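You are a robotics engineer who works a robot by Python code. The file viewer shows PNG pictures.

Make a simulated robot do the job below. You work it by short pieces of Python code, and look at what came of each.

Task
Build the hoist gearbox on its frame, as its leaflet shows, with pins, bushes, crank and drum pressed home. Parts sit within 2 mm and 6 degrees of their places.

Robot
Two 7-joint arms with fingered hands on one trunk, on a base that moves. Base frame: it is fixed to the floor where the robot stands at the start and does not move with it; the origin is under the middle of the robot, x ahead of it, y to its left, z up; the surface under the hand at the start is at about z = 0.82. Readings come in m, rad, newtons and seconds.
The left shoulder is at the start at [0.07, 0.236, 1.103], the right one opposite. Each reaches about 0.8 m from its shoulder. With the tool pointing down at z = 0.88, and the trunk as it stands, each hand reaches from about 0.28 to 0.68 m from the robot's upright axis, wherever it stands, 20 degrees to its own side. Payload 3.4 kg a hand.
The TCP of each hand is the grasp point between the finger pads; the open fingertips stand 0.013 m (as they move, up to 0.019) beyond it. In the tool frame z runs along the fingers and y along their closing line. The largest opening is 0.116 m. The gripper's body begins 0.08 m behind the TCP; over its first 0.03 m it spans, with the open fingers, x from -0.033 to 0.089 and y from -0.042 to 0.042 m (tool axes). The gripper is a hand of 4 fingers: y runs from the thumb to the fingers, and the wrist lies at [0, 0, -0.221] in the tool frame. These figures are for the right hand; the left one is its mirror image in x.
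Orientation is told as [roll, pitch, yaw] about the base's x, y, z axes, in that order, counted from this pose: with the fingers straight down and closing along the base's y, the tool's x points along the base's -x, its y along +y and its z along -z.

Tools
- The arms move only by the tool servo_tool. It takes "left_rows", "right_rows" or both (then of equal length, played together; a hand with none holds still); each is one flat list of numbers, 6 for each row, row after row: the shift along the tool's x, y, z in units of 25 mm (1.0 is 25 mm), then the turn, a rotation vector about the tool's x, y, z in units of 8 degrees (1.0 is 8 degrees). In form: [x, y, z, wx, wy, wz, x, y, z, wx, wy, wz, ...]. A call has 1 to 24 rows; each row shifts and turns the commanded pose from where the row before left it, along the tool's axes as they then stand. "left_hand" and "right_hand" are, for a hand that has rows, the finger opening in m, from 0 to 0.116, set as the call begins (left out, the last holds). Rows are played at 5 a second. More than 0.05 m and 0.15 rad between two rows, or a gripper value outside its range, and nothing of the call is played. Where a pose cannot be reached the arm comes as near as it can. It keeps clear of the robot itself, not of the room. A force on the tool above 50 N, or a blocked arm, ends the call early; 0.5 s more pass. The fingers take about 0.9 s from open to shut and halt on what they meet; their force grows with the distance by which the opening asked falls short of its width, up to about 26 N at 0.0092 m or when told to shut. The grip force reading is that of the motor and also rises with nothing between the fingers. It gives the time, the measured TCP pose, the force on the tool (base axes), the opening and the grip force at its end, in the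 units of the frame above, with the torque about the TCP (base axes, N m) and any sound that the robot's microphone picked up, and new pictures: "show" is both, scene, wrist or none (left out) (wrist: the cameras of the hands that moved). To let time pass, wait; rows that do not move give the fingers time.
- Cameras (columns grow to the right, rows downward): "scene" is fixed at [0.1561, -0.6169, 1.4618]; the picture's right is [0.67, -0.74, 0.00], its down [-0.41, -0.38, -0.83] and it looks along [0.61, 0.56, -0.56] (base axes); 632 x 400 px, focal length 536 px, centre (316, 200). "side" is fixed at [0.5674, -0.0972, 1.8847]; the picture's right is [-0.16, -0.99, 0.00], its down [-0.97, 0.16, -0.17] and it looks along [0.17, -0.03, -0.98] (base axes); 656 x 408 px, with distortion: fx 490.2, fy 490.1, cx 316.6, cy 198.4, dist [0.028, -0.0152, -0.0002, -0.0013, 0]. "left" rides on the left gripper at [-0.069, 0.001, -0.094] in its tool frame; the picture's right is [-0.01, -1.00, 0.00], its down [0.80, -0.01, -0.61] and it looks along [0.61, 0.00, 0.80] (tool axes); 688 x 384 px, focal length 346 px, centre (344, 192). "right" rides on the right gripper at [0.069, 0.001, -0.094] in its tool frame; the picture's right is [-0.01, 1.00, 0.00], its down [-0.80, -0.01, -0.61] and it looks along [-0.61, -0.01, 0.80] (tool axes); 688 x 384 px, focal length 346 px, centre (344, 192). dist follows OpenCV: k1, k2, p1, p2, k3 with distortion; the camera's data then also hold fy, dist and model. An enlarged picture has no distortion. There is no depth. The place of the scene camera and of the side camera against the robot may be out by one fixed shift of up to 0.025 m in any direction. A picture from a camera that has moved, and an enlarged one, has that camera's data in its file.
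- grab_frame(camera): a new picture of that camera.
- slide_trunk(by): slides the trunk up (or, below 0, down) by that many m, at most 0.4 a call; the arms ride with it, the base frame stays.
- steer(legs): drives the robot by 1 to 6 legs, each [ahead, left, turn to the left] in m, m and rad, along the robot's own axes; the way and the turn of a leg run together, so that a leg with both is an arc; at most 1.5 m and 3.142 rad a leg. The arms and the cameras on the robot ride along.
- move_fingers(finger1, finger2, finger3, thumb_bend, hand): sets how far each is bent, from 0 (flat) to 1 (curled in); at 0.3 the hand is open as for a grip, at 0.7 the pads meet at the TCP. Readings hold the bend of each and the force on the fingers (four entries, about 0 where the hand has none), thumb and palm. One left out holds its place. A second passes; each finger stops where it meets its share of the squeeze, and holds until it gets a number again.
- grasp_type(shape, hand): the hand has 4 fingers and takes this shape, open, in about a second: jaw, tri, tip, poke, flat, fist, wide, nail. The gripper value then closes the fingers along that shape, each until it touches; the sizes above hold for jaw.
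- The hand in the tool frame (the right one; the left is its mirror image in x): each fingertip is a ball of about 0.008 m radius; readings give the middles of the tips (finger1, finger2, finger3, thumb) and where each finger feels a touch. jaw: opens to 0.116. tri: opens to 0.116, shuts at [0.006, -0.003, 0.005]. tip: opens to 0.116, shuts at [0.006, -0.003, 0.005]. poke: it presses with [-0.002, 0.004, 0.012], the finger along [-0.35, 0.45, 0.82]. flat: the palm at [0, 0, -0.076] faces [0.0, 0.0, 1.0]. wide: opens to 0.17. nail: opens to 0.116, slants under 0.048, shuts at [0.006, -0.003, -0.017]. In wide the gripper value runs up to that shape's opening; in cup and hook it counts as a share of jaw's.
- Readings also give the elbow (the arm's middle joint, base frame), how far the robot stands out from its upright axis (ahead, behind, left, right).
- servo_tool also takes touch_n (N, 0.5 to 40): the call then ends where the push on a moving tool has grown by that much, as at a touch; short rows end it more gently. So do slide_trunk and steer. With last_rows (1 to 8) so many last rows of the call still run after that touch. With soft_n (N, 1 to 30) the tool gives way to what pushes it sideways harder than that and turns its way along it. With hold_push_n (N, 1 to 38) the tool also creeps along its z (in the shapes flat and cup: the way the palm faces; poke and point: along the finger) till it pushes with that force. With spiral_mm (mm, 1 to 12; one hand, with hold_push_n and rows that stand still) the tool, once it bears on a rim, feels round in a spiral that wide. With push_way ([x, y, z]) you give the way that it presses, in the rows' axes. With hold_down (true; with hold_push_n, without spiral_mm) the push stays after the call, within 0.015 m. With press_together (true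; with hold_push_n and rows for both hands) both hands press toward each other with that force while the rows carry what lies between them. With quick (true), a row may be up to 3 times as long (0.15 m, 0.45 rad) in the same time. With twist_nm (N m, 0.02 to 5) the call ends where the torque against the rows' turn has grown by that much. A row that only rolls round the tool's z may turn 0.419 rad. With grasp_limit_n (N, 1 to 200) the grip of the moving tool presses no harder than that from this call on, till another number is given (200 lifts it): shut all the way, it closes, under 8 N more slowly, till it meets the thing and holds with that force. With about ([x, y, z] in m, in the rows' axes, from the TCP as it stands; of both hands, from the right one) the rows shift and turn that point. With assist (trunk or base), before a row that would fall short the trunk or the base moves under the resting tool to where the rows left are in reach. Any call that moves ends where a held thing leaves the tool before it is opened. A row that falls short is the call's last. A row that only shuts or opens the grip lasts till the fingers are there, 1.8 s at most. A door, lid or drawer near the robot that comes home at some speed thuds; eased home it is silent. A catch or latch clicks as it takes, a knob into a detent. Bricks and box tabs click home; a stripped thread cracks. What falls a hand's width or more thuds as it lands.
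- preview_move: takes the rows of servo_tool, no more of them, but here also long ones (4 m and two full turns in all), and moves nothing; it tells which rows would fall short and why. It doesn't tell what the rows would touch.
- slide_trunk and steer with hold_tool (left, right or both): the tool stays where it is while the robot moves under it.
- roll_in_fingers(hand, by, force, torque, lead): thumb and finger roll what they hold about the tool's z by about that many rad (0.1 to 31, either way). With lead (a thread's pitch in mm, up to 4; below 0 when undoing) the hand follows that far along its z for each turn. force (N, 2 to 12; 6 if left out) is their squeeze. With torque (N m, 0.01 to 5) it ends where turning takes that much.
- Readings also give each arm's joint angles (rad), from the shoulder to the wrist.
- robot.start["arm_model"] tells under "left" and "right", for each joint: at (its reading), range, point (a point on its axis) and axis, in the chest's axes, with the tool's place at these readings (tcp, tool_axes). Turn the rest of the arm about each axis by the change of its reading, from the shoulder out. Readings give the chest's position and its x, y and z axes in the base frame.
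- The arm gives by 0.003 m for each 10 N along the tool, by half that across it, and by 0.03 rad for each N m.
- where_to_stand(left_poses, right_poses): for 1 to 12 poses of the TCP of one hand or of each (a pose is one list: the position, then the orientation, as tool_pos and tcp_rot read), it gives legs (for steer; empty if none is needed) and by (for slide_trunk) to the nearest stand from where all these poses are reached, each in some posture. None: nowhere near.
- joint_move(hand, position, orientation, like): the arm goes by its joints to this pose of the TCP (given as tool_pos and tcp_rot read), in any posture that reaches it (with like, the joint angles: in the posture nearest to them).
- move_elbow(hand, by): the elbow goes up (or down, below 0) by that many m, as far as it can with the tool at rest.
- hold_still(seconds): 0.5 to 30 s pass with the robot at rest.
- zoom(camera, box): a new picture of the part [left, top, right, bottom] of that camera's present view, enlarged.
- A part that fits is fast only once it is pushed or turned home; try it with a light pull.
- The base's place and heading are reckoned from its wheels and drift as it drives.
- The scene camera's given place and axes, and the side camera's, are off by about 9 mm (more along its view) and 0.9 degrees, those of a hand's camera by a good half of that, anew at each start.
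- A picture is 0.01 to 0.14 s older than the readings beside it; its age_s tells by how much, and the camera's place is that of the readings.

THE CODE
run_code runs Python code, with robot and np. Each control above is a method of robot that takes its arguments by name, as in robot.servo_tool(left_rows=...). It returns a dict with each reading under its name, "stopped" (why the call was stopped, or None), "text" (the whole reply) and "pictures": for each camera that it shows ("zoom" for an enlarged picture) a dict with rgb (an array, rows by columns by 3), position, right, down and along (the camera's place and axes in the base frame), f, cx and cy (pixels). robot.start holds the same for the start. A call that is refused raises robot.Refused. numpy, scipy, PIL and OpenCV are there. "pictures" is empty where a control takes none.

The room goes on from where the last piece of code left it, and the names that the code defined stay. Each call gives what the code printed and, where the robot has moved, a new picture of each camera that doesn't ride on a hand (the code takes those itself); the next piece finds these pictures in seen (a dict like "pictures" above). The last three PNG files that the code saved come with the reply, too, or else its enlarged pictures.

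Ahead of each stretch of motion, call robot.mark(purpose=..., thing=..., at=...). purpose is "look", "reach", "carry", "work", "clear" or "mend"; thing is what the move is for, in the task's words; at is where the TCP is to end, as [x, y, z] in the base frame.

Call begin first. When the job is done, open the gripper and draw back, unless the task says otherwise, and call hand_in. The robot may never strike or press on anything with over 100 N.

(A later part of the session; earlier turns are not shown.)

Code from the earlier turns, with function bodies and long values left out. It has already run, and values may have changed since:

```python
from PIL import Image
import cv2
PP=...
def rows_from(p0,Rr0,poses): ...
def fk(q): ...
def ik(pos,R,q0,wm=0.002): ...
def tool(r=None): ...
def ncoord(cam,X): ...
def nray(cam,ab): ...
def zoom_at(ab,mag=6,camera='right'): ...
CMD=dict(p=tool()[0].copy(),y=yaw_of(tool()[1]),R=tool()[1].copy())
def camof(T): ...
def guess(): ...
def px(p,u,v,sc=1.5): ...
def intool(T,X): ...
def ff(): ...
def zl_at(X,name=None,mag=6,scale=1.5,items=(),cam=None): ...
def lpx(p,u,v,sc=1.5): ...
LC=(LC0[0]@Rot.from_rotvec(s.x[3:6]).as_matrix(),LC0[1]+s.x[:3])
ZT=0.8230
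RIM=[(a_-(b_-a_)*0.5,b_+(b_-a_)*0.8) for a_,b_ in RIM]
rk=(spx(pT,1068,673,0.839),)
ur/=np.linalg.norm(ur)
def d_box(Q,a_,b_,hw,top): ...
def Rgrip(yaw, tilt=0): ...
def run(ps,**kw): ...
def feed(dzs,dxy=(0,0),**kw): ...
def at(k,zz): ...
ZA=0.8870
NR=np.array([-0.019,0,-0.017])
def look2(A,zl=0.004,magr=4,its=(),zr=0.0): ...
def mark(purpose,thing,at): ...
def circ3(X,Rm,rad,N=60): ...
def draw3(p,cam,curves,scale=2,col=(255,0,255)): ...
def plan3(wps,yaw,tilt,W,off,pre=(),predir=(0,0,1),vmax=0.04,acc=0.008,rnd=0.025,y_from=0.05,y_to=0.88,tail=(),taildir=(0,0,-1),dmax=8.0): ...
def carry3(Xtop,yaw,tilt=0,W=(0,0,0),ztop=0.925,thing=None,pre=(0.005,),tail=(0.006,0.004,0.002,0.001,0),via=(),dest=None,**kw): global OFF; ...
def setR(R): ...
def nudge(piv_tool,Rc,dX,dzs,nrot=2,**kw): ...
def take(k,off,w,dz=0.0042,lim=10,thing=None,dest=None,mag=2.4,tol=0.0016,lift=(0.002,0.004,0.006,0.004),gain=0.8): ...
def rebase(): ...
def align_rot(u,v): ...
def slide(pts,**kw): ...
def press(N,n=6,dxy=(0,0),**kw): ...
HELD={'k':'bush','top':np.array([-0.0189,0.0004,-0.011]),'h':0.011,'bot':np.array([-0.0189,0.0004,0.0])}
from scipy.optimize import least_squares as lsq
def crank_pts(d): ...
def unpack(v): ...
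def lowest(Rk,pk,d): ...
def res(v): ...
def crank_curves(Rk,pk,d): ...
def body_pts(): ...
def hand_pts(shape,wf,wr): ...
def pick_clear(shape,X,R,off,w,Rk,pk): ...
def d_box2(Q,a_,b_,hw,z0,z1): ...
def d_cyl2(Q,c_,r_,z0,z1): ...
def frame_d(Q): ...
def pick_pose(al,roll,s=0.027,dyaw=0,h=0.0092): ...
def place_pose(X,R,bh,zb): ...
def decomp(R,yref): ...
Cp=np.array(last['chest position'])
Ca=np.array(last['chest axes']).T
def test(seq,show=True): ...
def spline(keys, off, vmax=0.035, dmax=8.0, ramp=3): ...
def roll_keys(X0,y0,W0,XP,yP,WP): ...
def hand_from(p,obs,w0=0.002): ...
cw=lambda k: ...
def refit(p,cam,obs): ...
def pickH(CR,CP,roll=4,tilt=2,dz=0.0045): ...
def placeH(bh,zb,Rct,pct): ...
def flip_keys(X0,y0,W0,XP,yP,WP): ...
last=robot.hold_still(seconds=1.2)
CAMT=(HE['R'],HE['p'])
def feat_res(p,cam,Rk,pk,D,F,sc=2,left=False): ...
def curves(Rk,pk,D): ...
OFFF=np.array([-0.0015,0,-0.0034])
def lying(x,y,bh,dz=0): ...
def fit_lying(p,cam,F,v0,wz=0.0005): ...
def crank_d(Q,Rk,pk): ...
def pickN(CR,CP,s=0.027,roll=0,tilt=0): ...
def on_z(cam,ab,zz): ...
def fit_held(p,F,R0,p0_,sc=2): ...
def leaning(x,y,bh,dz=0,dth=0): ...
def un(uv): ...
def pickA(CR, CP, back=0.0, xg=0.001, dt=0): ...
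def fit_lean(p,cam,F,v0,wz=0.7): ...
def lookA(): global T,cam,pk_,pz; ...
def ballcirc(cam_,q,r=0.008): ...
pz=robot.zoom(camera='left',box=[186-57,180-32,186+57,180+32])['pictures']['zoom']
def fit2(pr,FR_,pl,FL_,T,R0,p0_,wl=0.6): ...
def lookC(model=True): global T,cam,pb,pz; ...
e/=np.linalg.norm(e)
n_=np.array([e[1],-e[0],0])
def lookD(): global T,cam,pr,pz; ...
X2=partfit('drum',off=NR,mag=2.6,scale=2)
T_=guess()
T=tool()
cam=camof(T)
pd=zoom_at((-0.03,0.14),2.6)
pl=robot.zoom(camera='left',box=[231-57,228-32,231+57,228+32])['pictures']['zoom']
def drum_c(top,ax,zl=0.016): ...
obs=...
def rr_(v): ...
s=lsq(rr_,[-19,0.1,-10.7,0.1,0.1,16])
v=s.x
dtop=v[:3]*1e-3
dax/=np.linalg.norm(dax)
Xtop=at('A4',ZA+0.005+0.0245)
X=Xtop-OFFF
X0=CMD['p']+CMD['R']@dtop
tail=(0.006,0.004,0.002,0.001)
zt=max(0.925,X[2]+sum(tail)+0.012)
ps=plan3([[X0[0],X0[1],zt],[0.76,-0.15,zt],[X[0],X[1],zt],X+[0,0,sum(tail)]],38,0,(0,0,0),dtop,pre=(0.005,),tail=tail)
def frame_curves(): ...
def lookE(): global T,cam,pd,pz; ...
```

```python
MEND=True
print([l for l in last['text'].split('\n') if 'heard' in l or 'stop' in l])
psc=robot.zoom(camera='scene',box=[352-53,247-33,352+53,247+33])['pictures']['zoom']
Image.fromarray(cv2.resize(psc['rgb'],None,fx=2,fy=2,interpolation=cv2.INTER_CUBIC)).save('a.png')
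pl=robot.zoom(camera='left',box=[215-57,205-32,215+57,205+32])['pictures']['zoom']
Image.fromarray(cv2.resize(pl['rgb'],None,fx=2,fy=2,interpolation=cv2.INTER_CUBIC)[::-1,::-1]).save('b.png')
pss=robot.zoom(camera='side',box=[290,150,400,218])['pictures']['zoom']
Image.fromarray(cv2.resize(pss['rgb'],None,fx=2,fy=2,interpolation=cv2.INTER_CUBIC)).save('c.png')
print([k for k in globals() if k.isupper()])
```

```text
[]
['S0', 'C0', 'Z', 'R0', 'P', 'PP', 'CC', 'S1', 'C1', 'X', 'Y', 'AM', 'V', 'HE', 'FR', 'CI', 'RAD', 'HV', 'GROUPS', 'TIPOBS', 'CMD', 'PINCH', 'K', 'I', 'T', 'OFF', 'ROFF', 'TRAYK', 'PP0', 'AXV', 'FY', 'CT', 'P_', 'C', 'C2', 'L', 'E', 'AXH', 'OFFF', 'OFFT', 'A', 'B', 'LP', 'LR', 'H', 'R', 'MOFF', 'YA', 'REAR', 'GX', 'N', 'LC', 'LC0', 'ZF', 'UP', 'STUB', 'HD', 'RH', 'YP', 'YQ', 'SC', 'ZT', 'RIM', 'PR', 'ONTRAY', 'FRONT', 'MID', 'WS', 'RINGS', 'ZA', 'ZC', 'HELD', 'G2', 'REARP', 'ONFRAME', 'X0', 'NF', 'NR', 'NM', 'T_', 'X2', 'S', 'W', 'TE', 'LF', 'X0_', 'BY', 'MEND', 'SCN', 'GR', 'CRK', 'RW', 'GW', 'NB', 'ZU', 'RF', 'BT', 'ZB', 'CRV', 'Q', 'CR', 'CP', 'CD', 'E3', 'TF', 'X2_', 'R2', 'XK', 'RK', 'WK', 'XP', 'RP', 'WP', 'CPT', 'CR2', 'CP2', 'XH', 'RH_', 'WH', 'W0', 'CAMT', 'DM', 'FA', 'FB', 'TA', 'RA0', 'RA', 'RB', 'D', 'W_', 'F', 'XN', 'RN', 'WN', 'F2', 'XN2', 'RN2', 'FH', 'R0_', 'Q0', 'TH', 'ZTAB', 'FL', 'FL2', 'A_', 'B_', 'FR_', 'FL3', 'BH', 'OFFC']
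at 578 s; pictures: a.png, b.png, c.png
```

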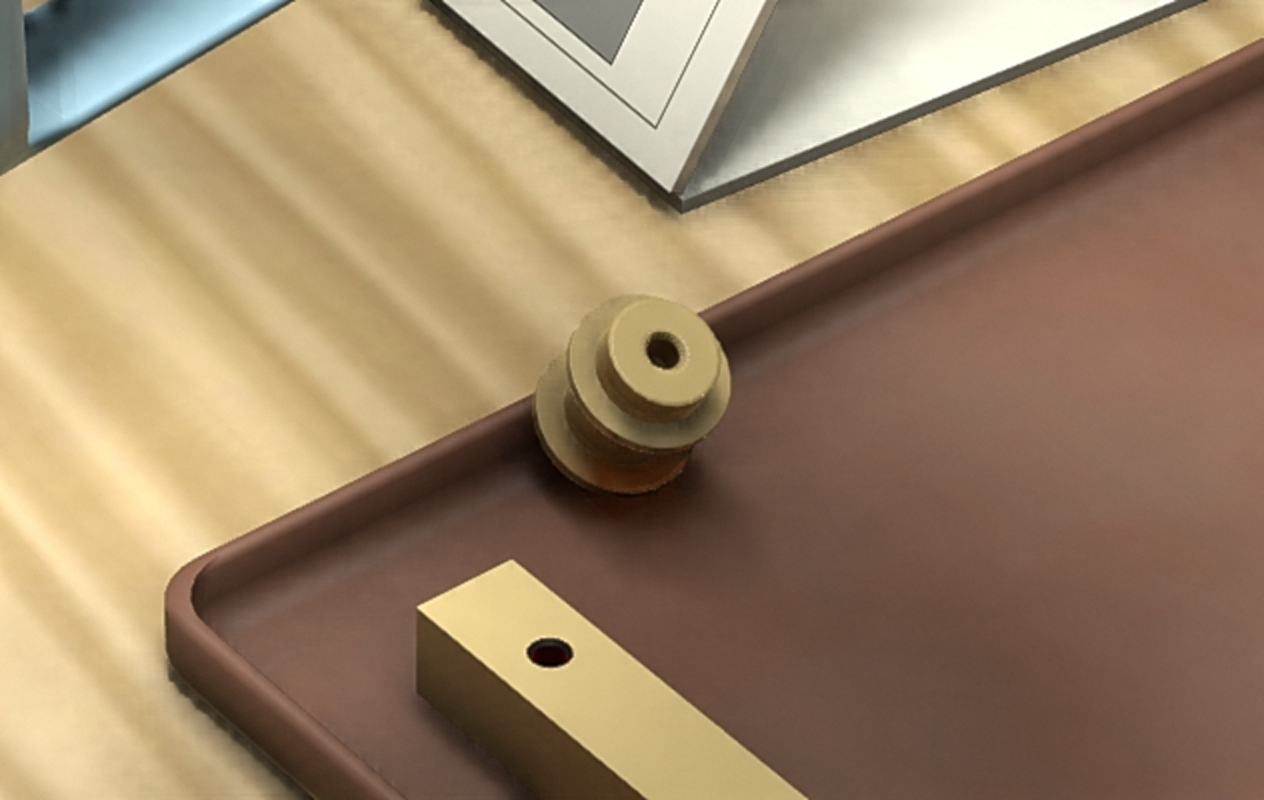

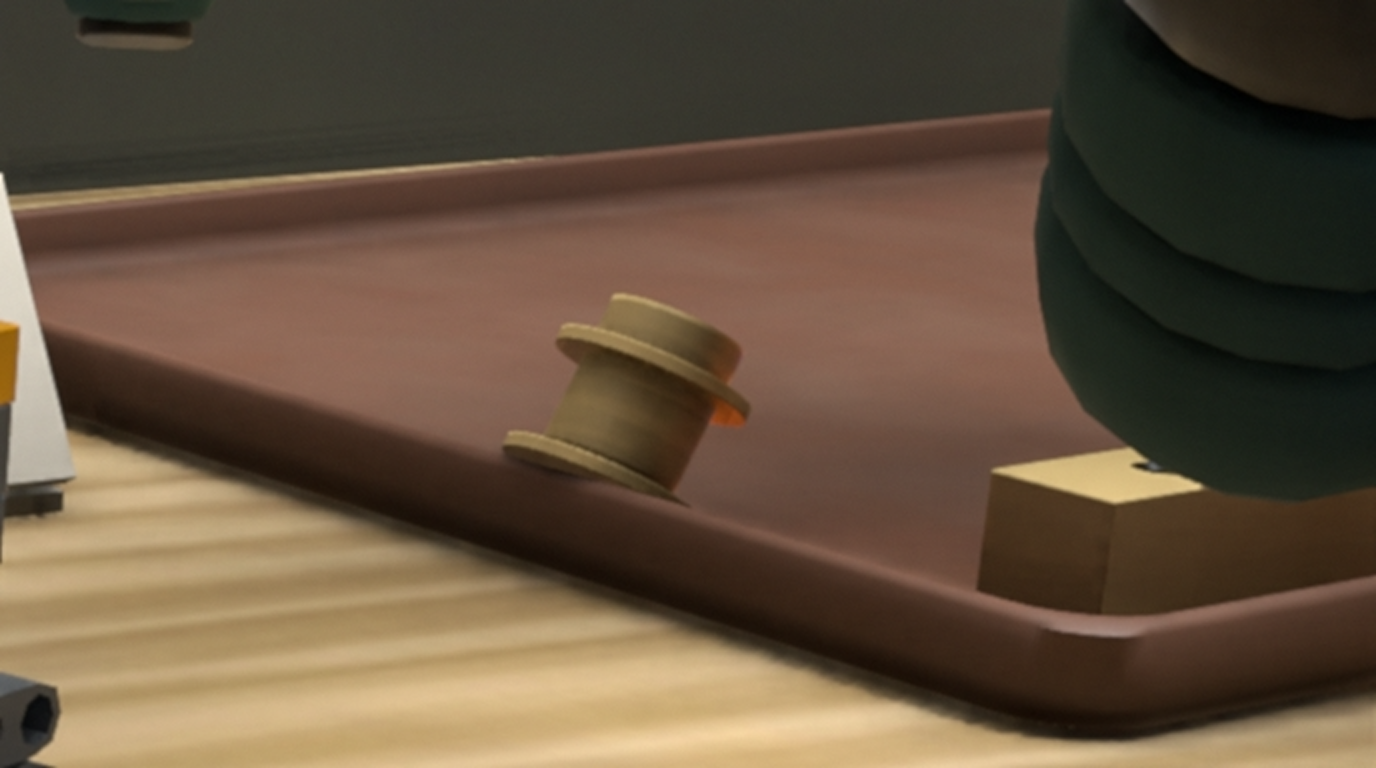

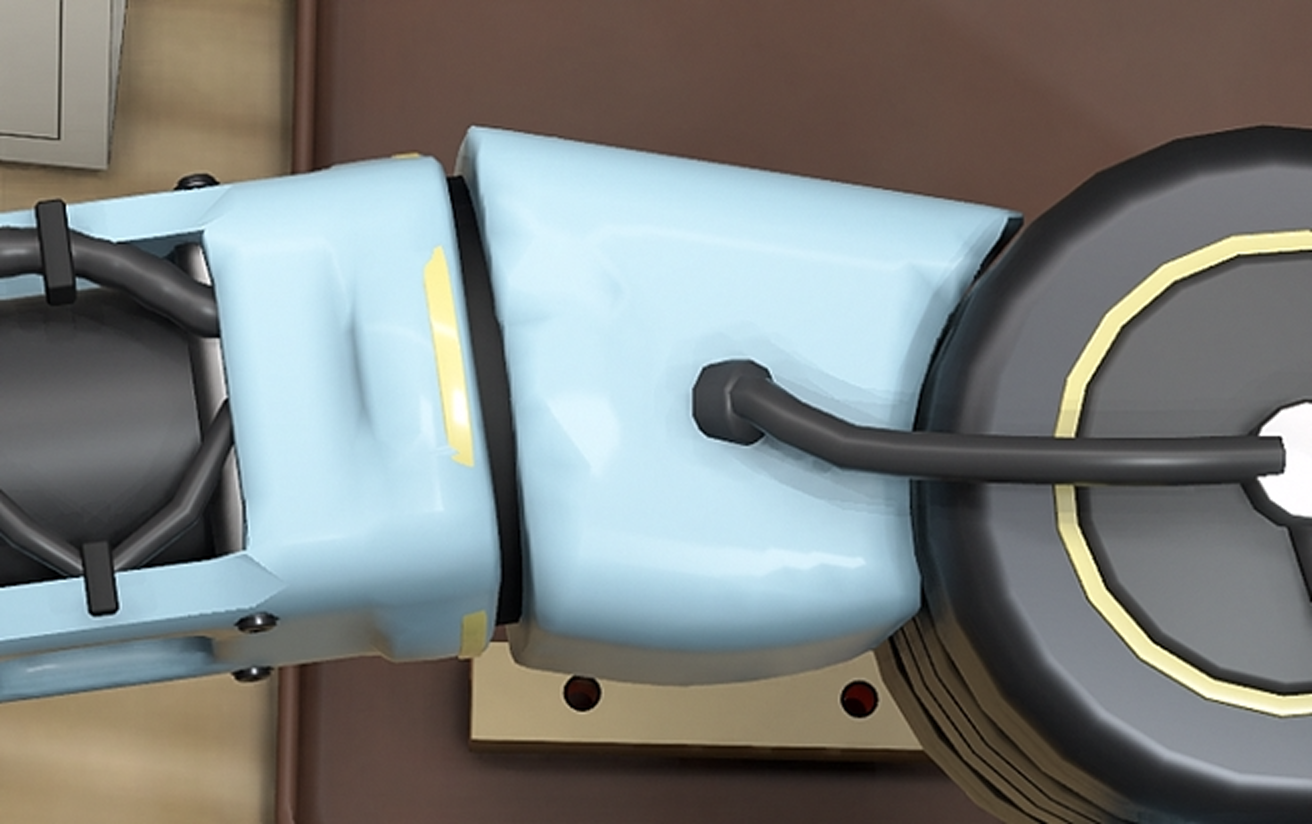

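```python
def basis(ax):
    a=np.cross(ax,[0.3,0.5,0.81]); a/=np.linalg.norm(a); return np.column_stack([a,np.cross(ax,a),ax])
DS=[(0,0.013),(0.002,0.013),(0.016,0.013),(0.018,0.013),(0.0245,0.0087),(0.0245,0.0033)]
def drumC(top,h,n=360): R=basis(h); return [circ3(top+h*s,R,r,n) for s,r in DS]
def hdir(a,b): v=np.array([a,b,0.]); th=np.linalg.norm(v); return np.array([*(v[:2]/(th+1e-12)*np.sin(th)),np.cos(th)])
def dres(cam_,abs_,top,h):
    C=drumC(top,h,720); r=[]; dist=np.linalg.norm(top-cam_[1])
    for k,ab in abs_:
        if k=='bar':
            o,dv=nray(cam_,ab); n=np.cross(dv,h); r.append((abs((top-o)@n)/np.linalg.norm(n)-0.0087)/0.00015)
        elif k=='hole': r+=list((ncoord(cam_,top+h*0.0245)[0]-ab)*dist/0.00015)
        elif k=='topc': r+=list((ncoord(cam_,top)[0]-ab)*dist/0.00015)
        else: r.append(np.min([np.linalg.norm(ncoord(cam_,C[j])-ab,axis=1).min() for j in np.atleast_1d(k)])*dist/0.00015)
    return np.array(r)
def rawcam(p): return np.column_stack([p['right'],p['down'],p['along']]),np.array(p['position'])
def rawab(p,u,v,sc=2): return np.array([((u+.5)/sc-.5-p['cx'])/p['f'],((v+.5)/sc-.5-p['cy'])/p['f']])
SCc=rawcam(psc)
oS=[(k,rawab(psc,*uv)) for k,uv in [('hole',(664,351)),(4,(608,350)),(4,(721,352)),(4,(664,408)),(3,(567,368)),(3,(731,385)),(3,(635,294)),(2,(650,464)),(0,(534,410)),(0,(625,493)),(0,(560,465))]]
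oL=[(k,lpx(pl,*uv,2)) for k,uv in [(0,(503,450)),(1,(515,431)),(1,(600,453)),(1,(676,494)),(2,(556,342)),(3,(566,323)),(3,(750,408)),(2,(742,426)),(4,(615,294)),(4,(741,350)),(4,(680,311)),('bar',(563,397)),('bar',(696,450))]]
o,d=nray(LC,lpx(pl,630,410,2)); g0=o+d*(0.837-o[2])/d[2]; print(g0)
def rr_(v):
    top=v[:3]*1e-3; h=hdir(v[3],v[4]); low=top[2]-0.013*np.hypot(h[0],h[1])
    return np.r_[dres(SCc,oS,top+SCc[0][:,:2]@v[5:7]*1e-3,h),dres(LC,oL,top,h),(low-ZT-0.0007)/0.0003,v[5:7]/15]
o2,d2=nray(SCc,oS[0][1]); t0=g0+[0.001,0.004,-0.008]; h0=hdir(-0.1,-0.45); hp=t0+h0*0.0245; s0=(o2+d2*((hp-o2)@d2)/(d2@d2)-hp)@SCc[0][:,:2]*1e3
s=lsq(rr_,[*(t0*1e3),-0.1,-0.45,*s0]); v=s.x; print(v.round(3),s.fun.round(1)); DT=v[:3]*1e-3; DH=hdir(v[3],v[4]); print(DT,DH,np.degrees(np.arccos(DH[2])),np.degrees(np.arctan2(DH[1],DH[0])),'barrel',DT+DH*0.009)
Image.fromarray(draw3(pl,LC,drumC(DT,DH,70),2)[::-1,::-1]).save('b.png')
im=cv2.resize(psc['rgb'],None,fx=2,fy=2,interpolation=cv2.INTER_CUBIC)
for C in drumC(DT+SCc[0][:,:2]@v[5:7]*1e-3,DH,70):
    for a,b in ncoord(SCc,C): cv2.circle(im,(int(round((a*psc['f']+psc['cx']+.5)*2-.5)),int(round((b*psc['f']+psc['cy']+.5)*2-.5))),1,(255,0,255),-1)
Image.fromarray(im).save('a.png')
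```

```text
[ 0.76429421 -0.15099807  0.837     ]
[ 758.825 -135.223  829.815   -0.124   -0.507   12.932   -0.229] [ 0.9  3.5  3.1  3.6  2.2  3.6  0.5  1.   9.3  1.9  4.7  3.9  0.1  1.8  3.7  2.6  1.7  1.6  2.   1.8  2.2  1.3  3.1  0.4  2.6 -1.2  0.9 -0. ]
[ 0.75882509 -0.1352227   0.82981476] [-0.11851929 -0.48438312  0.86679073] 29.91218322683231 -103.74905065132948 barrel [ 0.75775842 -0.13958214  0.83761587]
at 578 s; pictures: b.png, a.png
```

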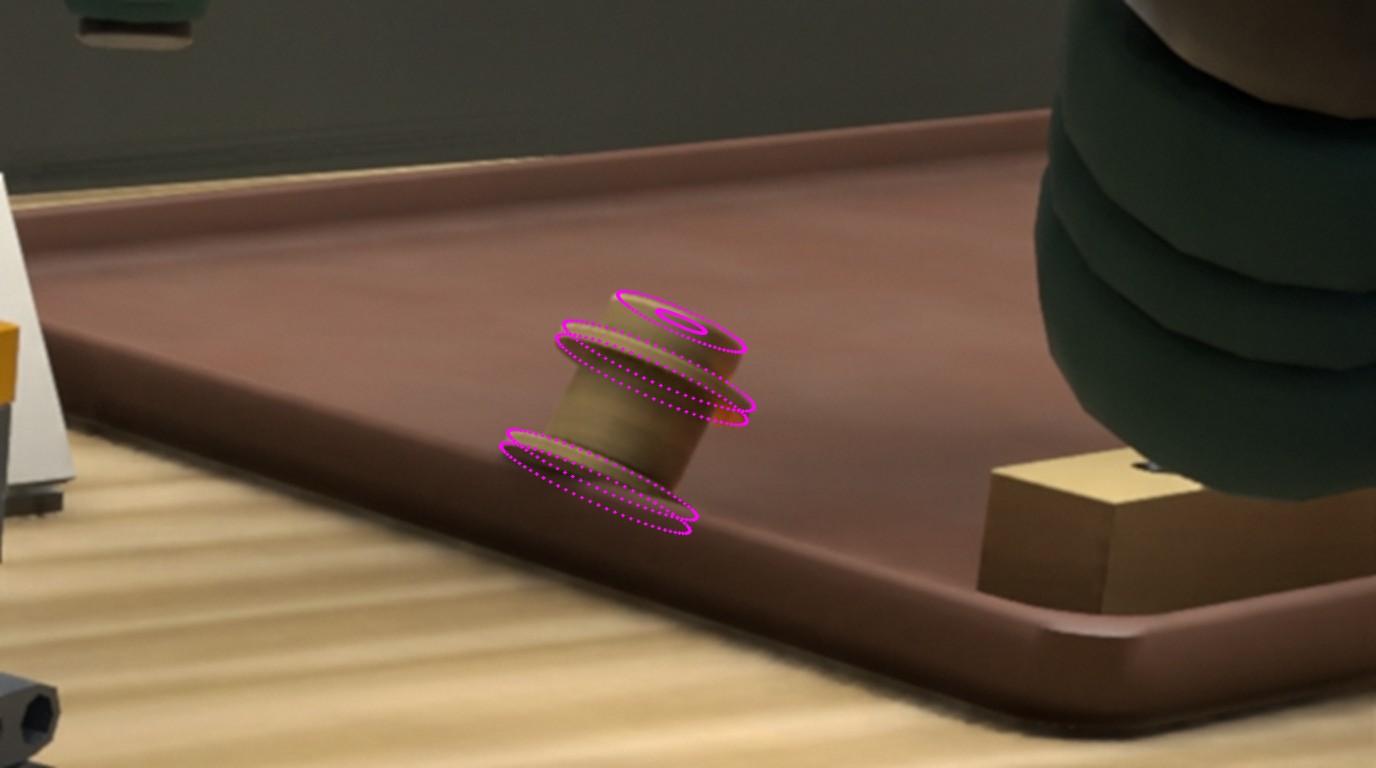

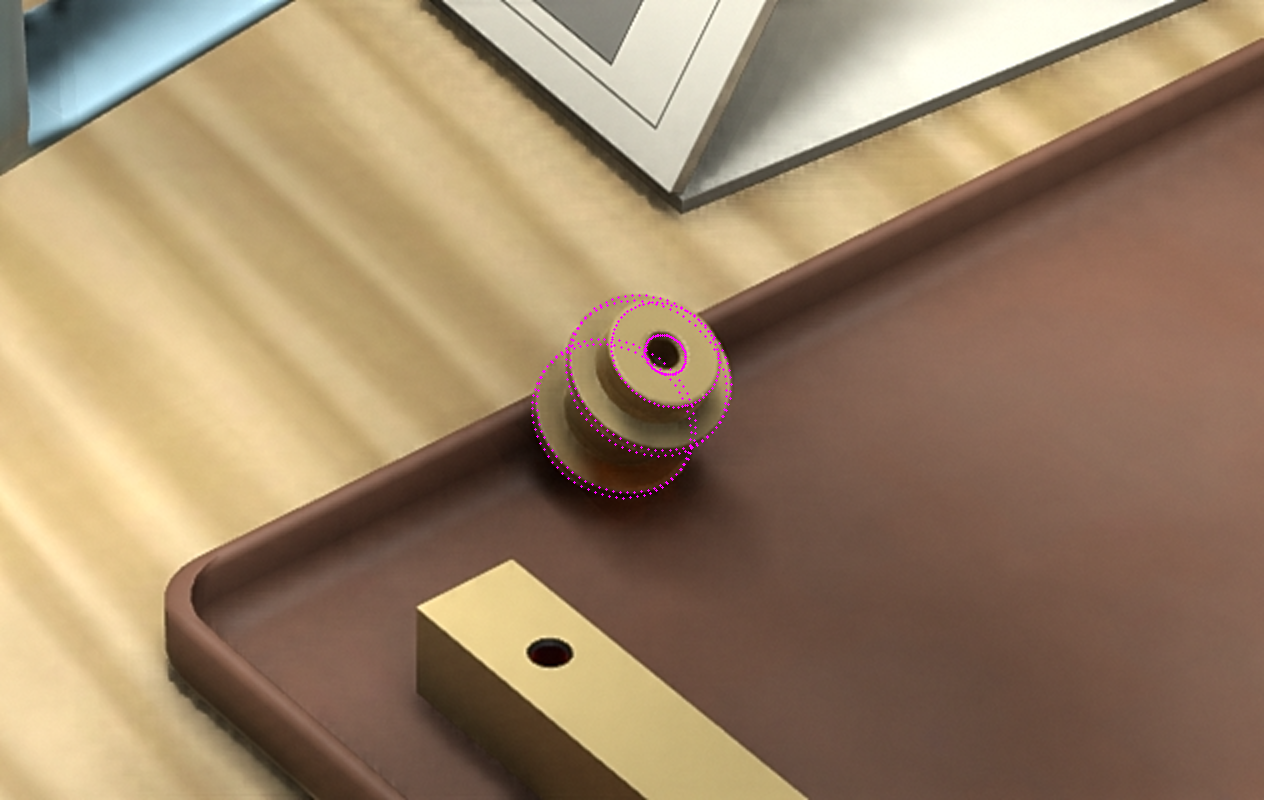

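```python
DS[4]=(0.024,0.0087); DS[5]=(0.024,0.0033)
LE=(np.array([0.819,-0.103,0.825]),np.array([0.96,-0.143,1.084]))
def d_leaf(Q):
    up=(LE[1]-LE[0]); L=np.linalg.norm(up); up=up/L; al=np.array([0.273,0.962,0]); al-=up*(al@up); al/=np.linalg.norm(al); nn=np.cross(al,up); q=Q-LE[0]
    return np.sqrt((q@nn)**2+np.maximum(np.maximum(-q@up,q@up-L),0)**2+np.maximum(-q@al,0)**2)
def leanR(yaw,lam):
    R=Rgrip(yaw,-lam); return R
def scene_clear(X,R,wf,wr,off=NR):
    Q,rr=hand_pts('nail',wf,wr); Q=np.vstack([Q,[[0,0,-0.16],[0,0,-0.221]]]); rr=np.r_[rr,0.045,0.05]; Q=X+(Q-off)@R.T
    ontray=(Q[:,1]<-0.13)
    ds={'floor':Q[:,2]-np.where(ontray,ZT,0.82),'rack':d_box(Q,rk[0],rk[0]+ur*0.29,0.009,0.839),'leaf':d_leaf(Q)}
    ds['rim']=np.min([np.minimum(d_box(Q,a_,b_,0.004,0.835),d_box(Q,a_,b_,0.008,0.825)) for a_,b_ in RIM],axis=0)
    fd=frame_d(Q); fd.pop('table'); ds['frame']=np.min(list(fd.values())+[d_cyl2(Q,PP['P2'],0.006,0.88,0.892),d_cyl2(Q,PP['A4'],0.021,0.86,0.87),d_cyl2(Q,PP['A1']-e*0.022,0.005,0.89,0.915)],axis=0)
    return {k:round(float((v-rr).min()*1e3),1) for k,v in ds.items()}
yD=np.degrees(np.arctan2(DH[1],DH[0])); XB=DT+DH*0.009
for lam in (0,8,12,15,20):
    R=leanR(yD,lam); print(lam,(-R[:,2]).round(2),'open',scene_clear(XB,R,0.034,0.034),'shut',scene_clear(XB,R,0,0.0175))
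XL=np.array([0.785,-0.205,ZT+0.013])
for lam in (68,72,75):
    print('lay',lam,scene_clear(XL,leanR(yD,lam),0.03,0.03))
print('regrip',scene_clear(XL,leanR(yD,0),0.03,0.03))
for yw in (-87,-100,-110,-120):
    print('place',yw,scene_clear(at('A4',0.8815+0.015),leanR(yw,90),0,0.0175),scene_clear(at('A4',0.8815+0.015),leanR(yw,90),0.034,0.034))
```

```text
0 [-0. -0.  1.] open {'floor': 5.7, 'rack': 16.5, 'leaf': 2.3, 'rim': -1.5, 'frame': 72.8} shut {'floor': 5.7, 'rack': 17.6, 'leaf': 6.8, 'rim': -1.2, 'frame': 72.8}
8 [-0.03 -0.14  0.99] open {'floor': 5.2, 'rack': 15.5, 'leaf': 7.1, 'rim': -1.5, 'frame': 85.2} shut {'floor': 5.2, 'rack': 15.6, 'leaf': 11.3, 'rim': -1.2, 'frame': 85.2}
12 [-0.05 -0.2   0.98] open {'floor': 5.0, 'rack': 14.7, 'leaf': 9.6, 'rim': -1.5, 'frame': 91.7} shut {'floor': 5.0, 'rack': 14.6, 'leaf': 13.7, 'rim': -1.2, 'frame': 91.7}
15 [-0.06 -0.25  0.97] open {'floor': 4.8, 'rack': 14.0, 'leaf': 11.6, 'rim': -1.5, 'frame': 96.8} shut {'floor': 4.8, 'rack': 13.8, 'leaf': 15.5, 'rim': -1.2, 'frame': 96.8}
20 [-0.08 -0.33  0.94] open {'floor': 4.7, 'rack': 12.6, 'leaf': 14.9, 'rim': -1.5, 'frame': 105.8} shut {'floor': 4.7, 'rack': 12.4, 'leaf': 18.7, 'rim': -1.2, 'frame': 105.8}
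lay 68 {'floor': 4.6, 'rack': 6.9, 'leaf': 83.1, 'rim': 44.3, 'frame': 210.6}
lay 72 {'floor': 4.6, 'rack': 6.2, 'leaf': 85.8, 'rim': 43.6, 'frame': 213.1}
lay 75 {'floor': 4.6, 'rack': 5.8, 'leaf': 87.9, 'rim': 43.1, 'frame': 215.0}
regrip {'floor': 4.1, 'rack': 18.6, 'leaf': 26.7, 'rim': 17.3, 'frame': 142.1}
place -87 {'floor': 42.5, 'rack': 32.6, 'leaf': 68.9, 'rim': 30.6, 'frame': 9.6} {'floor': 42.5, 'rack': 32.6, 'leaf': 68.9, 'rim': 30.6, 'frame': 14.7}
place -100 {'floor': 45.5, 'rack': 29.8, 'leaf': 89.9, 'rim': 31.0, 'frame': 9.4} {'floor': 45.5, 'rack': 29.8, 'leaf': 87.0, 'rim': 31.0, 'frame': 14.3}
place -110 {'floor': 45.5, 'rack': 42.1, 'leaf': 94.0, 'rim': 30.8, 'frame': 9.0} {'floor': 45.5, 'rack': 42.1, 'leaf': 91.1, 'rim': 30.8, 'frame': 13.3}
place -120 {'floor': 45.5, 'rack': 65.4, 'leaf': 99.6, 'rim': 38.3, 'frame': 7.6} {'floor': 45.5, 'rack': 65.4, 'leaf': 96.8, 'rim': 38.3, 'frame': 12.0}
at 578 s; pictures: none, as the robot has not moved
```

```python
LAM1=13; R1=leanR(yD,LAM1); y1,W1=decomp(R1,-100); OFFD=np.array([-0.004,-0.0007,-0.0034])
y0,W0=decomp(CMD['R'],38); X0=CMD['p']+CMD['R']@NR
Xpre=XB-R1[:,2]*0.032-OFFD
keys=[(X0,y0,W0),(np.array([0.728,0.03,0.945]),12,W0),(np.array([0.738,-0.08,0.94]),-50,W1*0.45),(Xpre-R1[:,2]*0.03,y1+6,W1*0.95),(Xpre,y1,W1)]
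seq=spline(keys,NR,dmax=8.4); print(len(seq))
for q,R,y,_ in seq[::2]+seq[-1:]: print(q.round(3),round(y),scene_clear(q+R@NR+OFFD,R,0.034,0.034))
XL=np.array([0.792,-0.22,ZT+0.013])
more=[(XB-OFFD-R1@NR,R1)]+[(X-OFFD-leanR(yD,l)@NR,leanR(yD,l)) for X,l in [(XB+[0.01,-0.03,0.03],25),(XL+[0,0,0.025],45),(XL+[0,0,0.015],62),(XL,73),(XL,50),(XL,25),(XL,0),(XL+[0,0.03,0.05],15),(np.array([0.75,-0.08,0.93]),45),(np.array([0.73,0.03,0.94]),75),(at('A4',0.92),90),(at('A4',0.897),90)]]
test([(q,R) for q,R,_,_ in seq][3::3]+[seq[-1][:2]]+more)
```

```text
20
[0.71  0.057 0.912] 35 {'floor': 96.6, 'rack': 173.7, 'leaf': 130.1, 'rim': 148.9, 'frame': 24.6}
[0.709 0.039 0.924] 22 {'floor': 109.1, 'rack': 164.3, 'leaf': 139.3, 'rim': 143.8, 'frame': 38.8}
[0.71  0.016 0.928] 5 {'floor': 112.6, 'rack': 152.2, 'leaf': 146.3, 'rim': 134.2, 'frame': 40.7}
[ 0.712 -0.007  0.927] -11 {'floor': 111.4, 'rack': 137.2, 'leaf': 145.3, 'rim': 122.8, 'frame': 46.3}
[ 0.717 -0.032  0.926] -28 {'floor': 109.3, 'rack': 121.6, 'leaf': 133.5, 'rim': 106.5, 'frame': 56.0}
[ 0.723 -0.056  0.925] -44 {'floor': 106.7, 'rack': 106.9, 'leaf': 112.7, 'rim': 95.4, 'frame': 70.7}
[ 0.733 -0.08   0.922] -60 {'floor': 102.4, 'rack': 92.8, 'leaf': 88.0, 'rim': 87.5, 'frame': 93.3}
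[ 0.745 -0.106  0.913] -77 {'floor': 89.8, 'rack': 76.6, 'leaf': 62.8, 'rim': 78.5, 'frame': 123.2}
[ 0.758 -0.128  0.897] -93 {'floor': 72.8, 'rack': 59.4, 'leaf': 47.4, 'rim': 64.7, 'frame': 133.7}
[ 0.765 -0.127  0.868] -103 {'floor': 44.2, 'rack': 34.5, 'leaf': 30.0, 'rim': 35.8, 'frame': 118.5}
[ 0.765 -0.124  0.86 ] -104 {'floor': 36.1, 'rack': 28.7, 'leaf': 25.8, 'rim': 27.1, 'frame': 112.8}
right hand would fall short: row 19, 20 (row 19: joint 3, 5 at its end (1 is at the shoulder); short by 0.031 m and 0.192 rad; another posture of the arm reaches the last pose; with assist the robot looks for a place from which the rows are in reach)
[ 1.85  1.05 -1.77  1.85  1.72 -1.57 -0.31] 0.0000 [ 0.657 -0.272  1.144] [0.709 0.028 1.149]
[ 1.83  1.2  -1.73  1.94  1.69 -1.59  0.07] 0.0000 [ 0.646 -0.309  1.133] [ 0.711 -0.012  1.148]
[ 1.72  1.37 -1.61  2.02  1.65 -1.59  0.42] 0.0000 [ 0.626 -0.349  1.117] [ 0.716 -0.059  1.146]
[ 1.43  1.52 -1.31  2.06  1.63 -1.56  0.73] 0.0000 [ 0.602 -0.383  1.107] [ 0.726 -0.106  1.141]
[ 0.4   1.82 -0.47  2.04  1.81 -1.24  0.95] 0.0000 [ 0.569 -0.405  1.166] [ 0.742 -0.158  1.124]
[ 0.6   1.76 -0.77  2.    1.73 -1.15  1.2 ] 0.0000 [ 0.569 -0.411  1.143] [ 0.753 -0.175  1.084]
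[ 0.59  1.74 -0.77  1.99  1.71 -1.14  1.23] 0.0000 [ 0.572 -0.409  1.139] [ 0.754 -0.172  1.075]
[ 0.47  1.69 -0.73  1.97  1.64 -1.08  1.25] 0.0000 [ 0.582 -0.402  1.126] [ 0.755 -0.165  1.044]
[ 1.15  1.86 -1.36  1.98  1.85 -0.97  0.98] 0.0000 [ 0.536 -0.437  1.131] [ 0.755 -0.236  1.064]
[ 1.68  2.03 -1.89  1.79  2.2  -0.93  0.41] 0.0000 [ 0.489 -0.46   1.086] [ 0.765 -0.346  1.022]
[ 2.1   2.18 -2.21  1.68  2.34 -1.    0.14] 0.0000 [ 0.463 -0.455  1.021] [ 0.755 -0.386  0.967]
[ 2.33  2.3  -2.35  1.56  2.4  -1.11 -0.02] 0.0000 [ 0.454 -0.438  0.975] [ 0.751 -0.403  0.917]
[ 1.8   2.04 -2.06  1.73  2.29 -0.88  0.25] 0.0000 [ 0.486 -0.459  1.069] [ 0.762 -0.359  0.985]
[ 1.18  1.86 -1.5   1.81  1.95 -0.93  0.73] 0.0000 [ 0.533 -0.439  1.127] [ 0.78  -0.286  1.032]
[ 0.05  1.76 -0.39  1.76  1.7  -1.21  1.07] 0.0000 [ 0.588 -0.393  1.148] [ 0.801 -0.201  1.043]
[ 0.88  1.77 -1.02  1.84  1.8  -1.19  1.01] 0.0000 [ 0.56  -0.42   1.137] [ 0.788 -0.223  1.091]
[ 1.39  1.87 -1.47  2.13  1.94 -0.76  1.05] 0.0000 [ 0.53  -0.441  1.118] [ 0.723 -0.206  1.091]
[ 1.92  1.75 -2.21  2.21  2.41 -0.14  0.48] 0.0000 [ 0.556 -0.423  1.08 ] [ 0.688 -0.156  1.015]
[ 0.31  1.49 -0.83  2.1   1.27  0.4   1.52] 0.0000 [ 0.594 -0.388  1.069] [ 0.68  -0.124  0.942]
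[ 0.29  1.43 -0.85  2.05  1.21  0.42  1.53] 0.0000 [ 0.594 -0.384  1.054] [ 0.68  -0.124  0.919]
at 578 s; pictures: scene, side
```

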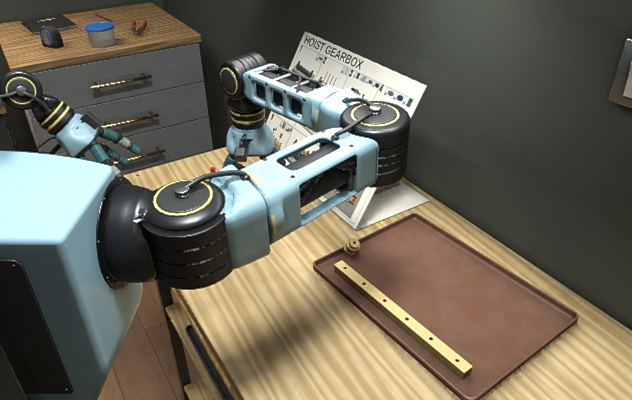

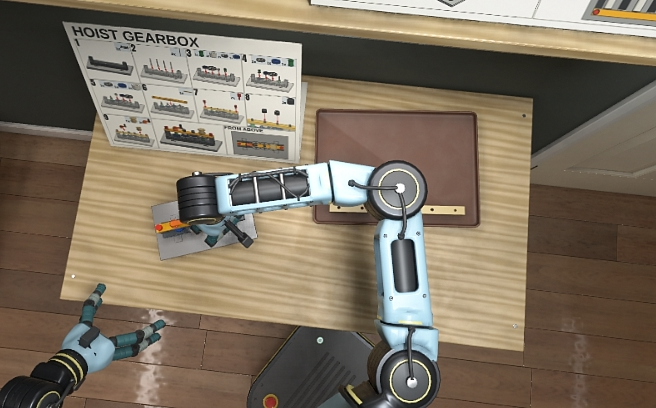

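```python
def P_of(X,yw,l): R=leanR(yw,l); return (np.array(X)-OFFD-R@NR,R)
base=[(q,R) for q,R,_,_ in seq][5::5]+[seq[-1][:2]]+[P_of(XB,yD,13),P_of(XL+[0,0,0.02],yD,45),P_of(XL,yD,73),P_of(XL,yD,35),P_of(XL,yD,0)]
for yw in (-110,-120,-130,-140):
    tailp=[P_of(X,yD+(yw-yD)*k,l) for X,k,l in [(XL+[-0.01,0.03,0.05],0.1,5),([0.75,-0.08,0.94],0.5,15),([0.735,0.0,0.96],0.8,30),([0.727,0.05,0.96],1,45),([0.725,0.065,0.95],1,60),([0.7245,0.07,0.94],1,75),(at('A4',0.92),1,90),(at('A4',0.896),1,90)]]
    print(yw,scene_clear(at('A4',0.8965),leanR(yw,90),0,0.0175))
    allp=base+tailp
    print(robot.preview_move(right_rows=rows_from(CMD['p'],CMD['R'],allp))['text'].split('\n')[0][:250])
    q=np.array(last['right_joint angles'])
    for i,(p_,R) in enumerate(allp):
        q,er=ik(Ca.T@(p_-Cp),Ca.T@R,q,wm=0.0005)
        if i>=len(allp)-5: print('  ',q.round(2),'%.4f'%er,(Cp+Ca@fk(q)[2]).round(3))
```

```text
-110 {'floor': 45.5, 'rack': 42.1, 'leaf': 94.0, 'rim': 30.8, 'frame': 9.0}
right hand would fall short: row 16, 17 (row 16: joint 7 at its end (1 is at the shoulder); short by 0.015 m and 0.279 rad; another posture of the arm reaches the last pose; with assist the robot looks for a place from which the rows are in reach)
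   [ 0.69  1.37 -0.58  2.17  1.34 -0.99  1.81] 0.0000 [ 0.613 -0.363  1.067]
   [ 0.05  0.95  0.06  2.25  1.07 -0.98  1.63] 0.0000 [ 0.566 -0.35   0.95 ]
   [-0.13  0.56  0.21  2.26  1.05 -0.86  1.25] 0.0000 [ 0.489 -0.318  0.874]
   [-0.26  0.4   0.21  2.17  1.41 -0.58  0.72] 0.0000 [ 0.439 -0.312  0.857]
   [-0.27  0.37  0.2   2.11  1.49 -0.56  0.58] 0.0000 [ 0.43  -0.309  0.854]
-120 {'floor': 45.5, 'rack': 65.4, 'leaf': 99.6, 'rim': 38.3, 'frame': 7.6}
every row is in reach
   [ 0.51  1.23 -0.35  2.23  1.1  -1.18  2.03] 0.0000 [ 0.614 -0.349  1.029]
   [ 0.07  0.77  0.05  2.33  0.77 -1.15  1.79] 0.0000 [ 0.55  -0.321  0.912]
   [-0.14  0.44  0.16  2.35  0.7  -0.88  1.47] 0.0000 [ 0.467 -0.299  0.858]
   [-0.31  0.42  0.13  2.25  0.9  -0.39  1.17] 0.0000 [ 0.431 -0.323  0.86 ]
   [-0.34  0.45  0.09  2.2   0.98 -0.3   1.09] 0.0000 [ 0.431 -0.331  0.865]
-130 {'floor': 45.5, 'rack': 93.9, 'leaf': 106.5, 'rim': 56.2, 'frame': 2.5}
every row is in reach
   [ 0.51  1.11 -0.34  2.27  0.91 -1.35  2.21] 0.0000 [ 0.616 -0.33   1.005]
   [ 0.11  0.6  -0.    2.38  0.48 -1.31  1.89] 0.0000 [ 0.534 -0.286  0.884]
   [-0.13  0.34  0.08  2.41  0.34 -0.93  1.66] 0.0000 [ 0.449 -0.278  0.847]
   [-0.32  0.29  0.06  2.31  0.32 -0.41  1.57] 0.0000 [ 0.404 -0.298  0.847]
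   [-0.34  0.28  0.04  2.25  0.34 -0.32  1.53] 0.0000 [ 0.397 -0.302  0.849]
-140 {'floor': 45.5, 'rack': 124.5, 'leaf': 114.6, 'rim': 80.0, 'frame': -2.1}
every row is in reach
   [ 0.56  1.02 -0.4   2.29  0.75 -1.52  2.37] 0.0000 [ 0.62  -0.308  0.99 ]
   [ 0.14  0.38 -0.06  2.4   0.18 -1.45  1.9 ] 0.0000 [ 0.508 -0.238  0.857]
   [-0.11  0.25 -0.03  2.43 -0.   -1.    1.83] 0.0000 [ 0.436 -0.256  0.839]
   [-0.31  0.16 -0.03  2.33 -0.19 -0.46  1.88] 0.0000 [ 0.379 -0.27   0.839]
   [-0.34  0.13 -0.03  2.27 -0.21 -0.37  1.88] 0.0000 [ 0.368 -0.27   0.84 ]
at 578 s; pictures: scene, side
```

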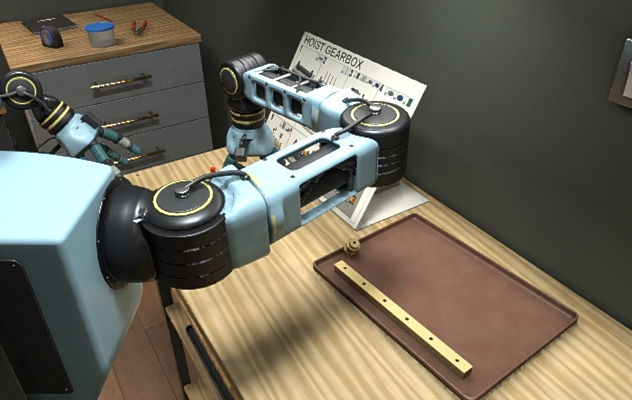

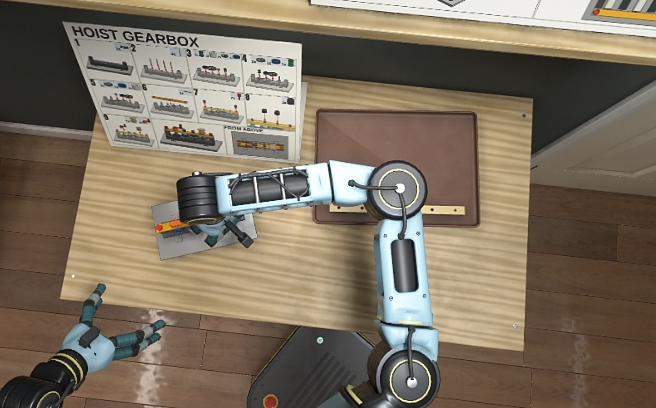

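```python
mark('reach','drum',XB-R1@NR)
run(seq,hand=0.034); CMD['y'],CMD['W']=decomp(CMD['R'],-100); print(last['stopped'],last['right_elbow'])
def lookF(ab=None,mag=2.6,box=(215,203)):
    global T,cam,pd,pl,psc
    T=tool(); cam=camof(T)
    pd=zoom_at(ncoord(cam,DT+DH*0.012)[0] if ab is None else ab,mag)
    Image.fromarray(draw3(pd,cam,drumC(DT,DH,70),2)).save('b.png')
    pl=zl_at(DT+DH*0.012+[0,0,0.006],'a.png',6,2,[])
    print('barrel in tool',intool(T,DT+DH*0.009).round(4),'h',(T[1].T@DH).round(3))
lookF()
```

```text
clock: 582.3 ; tool_pos: [0.7624, -0.1239, 0.8559] ; tcp_rot: [-0.006, 0.224, -1.816] ; force: [0.1, 0.8, -0.2] ; moment: [-0.02, 0.01, -0.01] ; width: 0.0336 ; grasp_force: 0.1 ; finger forces: [0.1, 0.1, 0.1, 0.1, 0.0, 0.0] ; fingertips: [[0.0188, 0.0249, -0.0171], [-0.019, 0.0246, -0.0163], [-0.0191, -0.0251, -0.0171], [0.0195, -0.0237, -0.0176]] ; joint angles: [1.548, 1.698, -1.641, 2.019, 1.602, -1.272, 1.26] ; right joints allow a turn about the tool's z of: [1.745, -4.189]
meas-cmd [-3.   0.3 -4. ] [-1.  6. -4.]
None [0.5669, -0.4197, 1.0997]
barrel in tool [-0.02   -0.0006  0.0142] h [-0.294 -0.003 -0.956]
at 582 s; pictures: scene, side, b.png, a.png
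```

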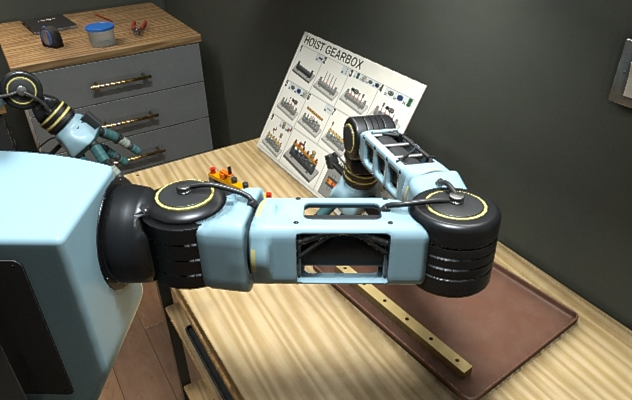

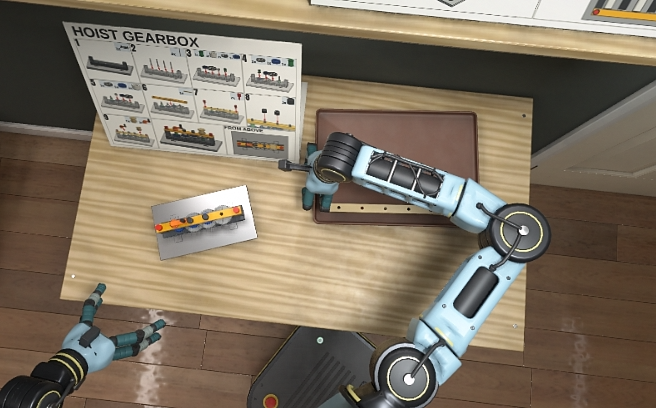

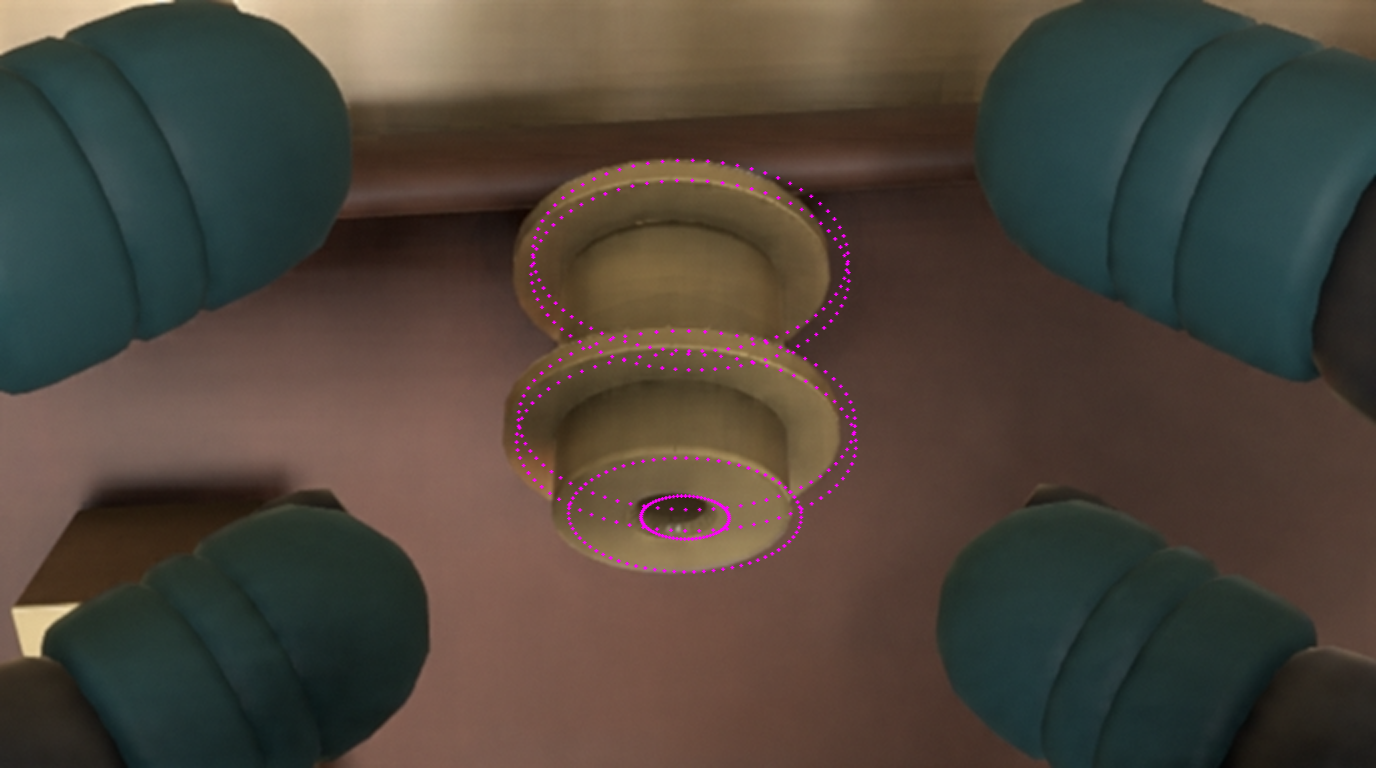

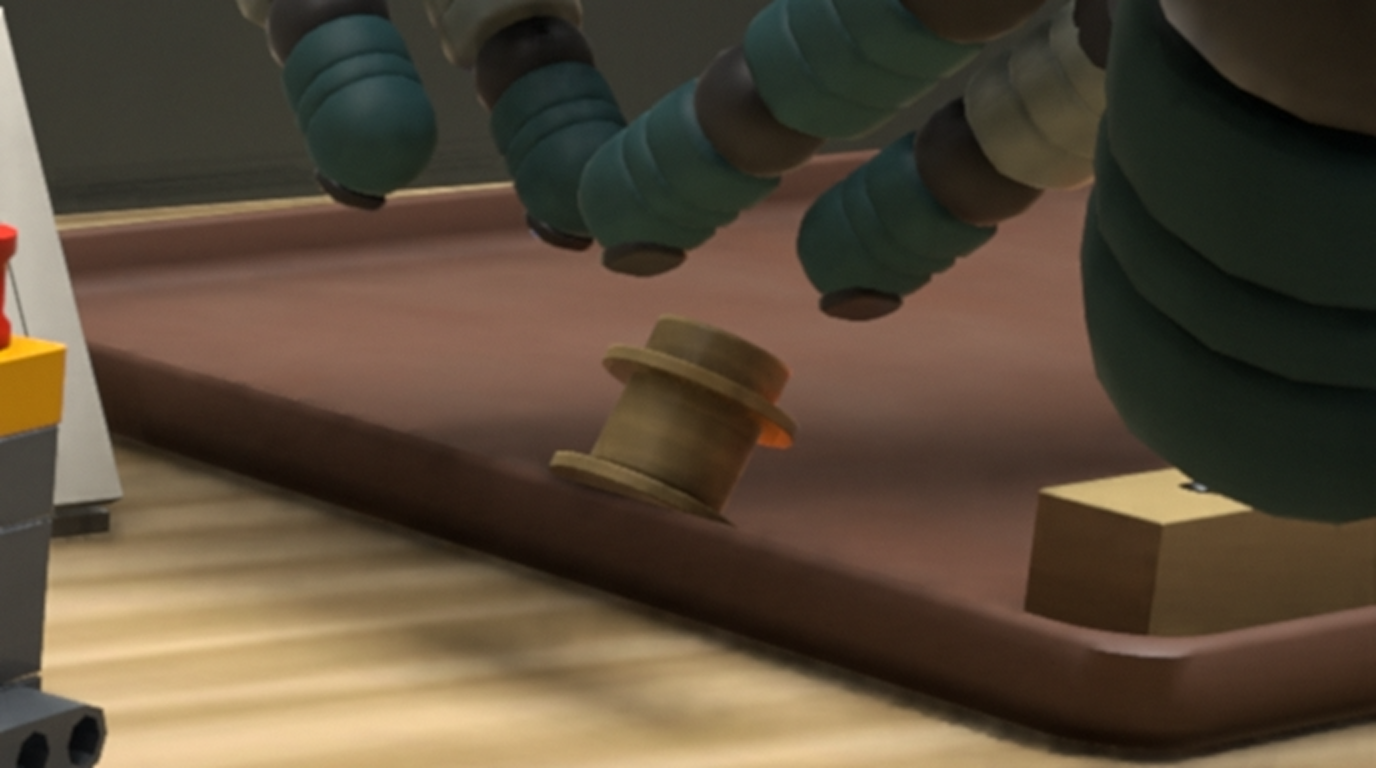

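```python
DS[4]=(0.024,0.009)
def dres(cam_,abs_,top,h):
    C=drumC(top,h,1440); r=[]; dist=np.linalg.norm(top-cam_[1])
    for k,ab in abs_:
        if k=='bar':
            o,dv=nray(cam_,ab); n=np.cross(dv,h); r.append((abs((top-o)@n)/np.linalg.norm(n)-0.009)/0.00015)
        elif k=='hole': r+=list((ncoord(cam_,top+h*0.024)[0]-ab)*dist/0.00015)
        elif k=='topc': r+=list((ncoord(cam_,top)[0]-ab)*dist/0.00015)
        else:
            N_=ncoord(cam_,C[k]); i=np.argmin(np.linalg.norm(N_-ab,axis=1)); t=N_[(i+2)%len(N_)]-N_[i-2]; nrm=np.array([t[1],-t[0]])/(np.linalg.norm(t)+1e-12)
            nrm*=np.sign(nrm@(N_[i]-N_.mean(0))); r.append((ab-N_[i])@nrm*dist/0.00015)
    return np.array(r)
def fit_drum(p,cam_,F,top0,h0,extra=None):
    ob=[(k,px(p,*uv,2)) for k,uv in F]; B=basis(h0)
    def mk(v): h=h0+B[:,0]*v[3]*0.01+B[:,1]*v[4]*0.01; h=h/np.linalg.norm(h); return top0+h0*0.009+v[:3]*1e-3-h*0.009,h
    s=lsq(lambda v:np.r_[dres(cam_,ob,*mk(v)),v[:3]/5,v[3:]/10,extra(*mk(v)) if extra else []],np.zeros(5),diff_step=None,x_scale=1.0)
    print(s.x.round(2),s.fun.round(1),'sd',np.sqrt(np.diag(np.linalg.inv(s.jac.T@s.jac))).round(2)); return mk(s.x)
FD=[(0,(675,157)),(1,(675,178)),(1,(514,272)),(1,(831,272)),(2,(675,327)),(3,(675,348)),(3,(503,432)),(3,(840,436)),(4,(675,451)),(4,(675,573)),(4,(553,512)),(4,(795,512)),('hole',(674,515)),('bar',(563,300)),('bar',(784,300))]
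DT2,DH2=fit_drum(pd,cam,FD,DT,DH)
print('barrel',(DT2+DH2*0.009).round(4),'in tool',intool(T,DT2+DH2*0.009).round(4),'h',DH2.round(3),(T[1].T@DH2).round(3),'low',DT2[2]-0.013*np.hypot(*DH2[:2]))
Image.fromarray(draw3(pd,cam,drumC(DT2,DH2,70),2)).save('b.png')
tips=[T[0]+T[1]@np.array(q) for q in last['right_fingertips']]
Image.fromarray(draw3(pl,LC,drumC(DT2,DH2,70)+[ballcirc(LC,q) for q in tips],2)[::-1,::-1]).save('a.png')
```

```text
[-1.14  0.37 -0.02 -2.17 -1.98] [ 0.6 -0.1 -0.1 -0.2 -0.5  0.5  0.3 -1.4 -0.1  0.3 -0.2  0.7 -0.3 -0.1 -0.5  0.1 -0.2  0.1 -0.  -0.2 -0.2] sd [0.09 0.2  0.41 0.51 0.82]
barrel [ 0.7566 -0.1392  0.8376] in tool [-0.0199 -0.0018  0.0142] h [-0.091 -0.477  0.874] [-0.279  0.022 -0.96 ] low 0.8234125444752144
at 582 s; pictures: b.png, a.png
```

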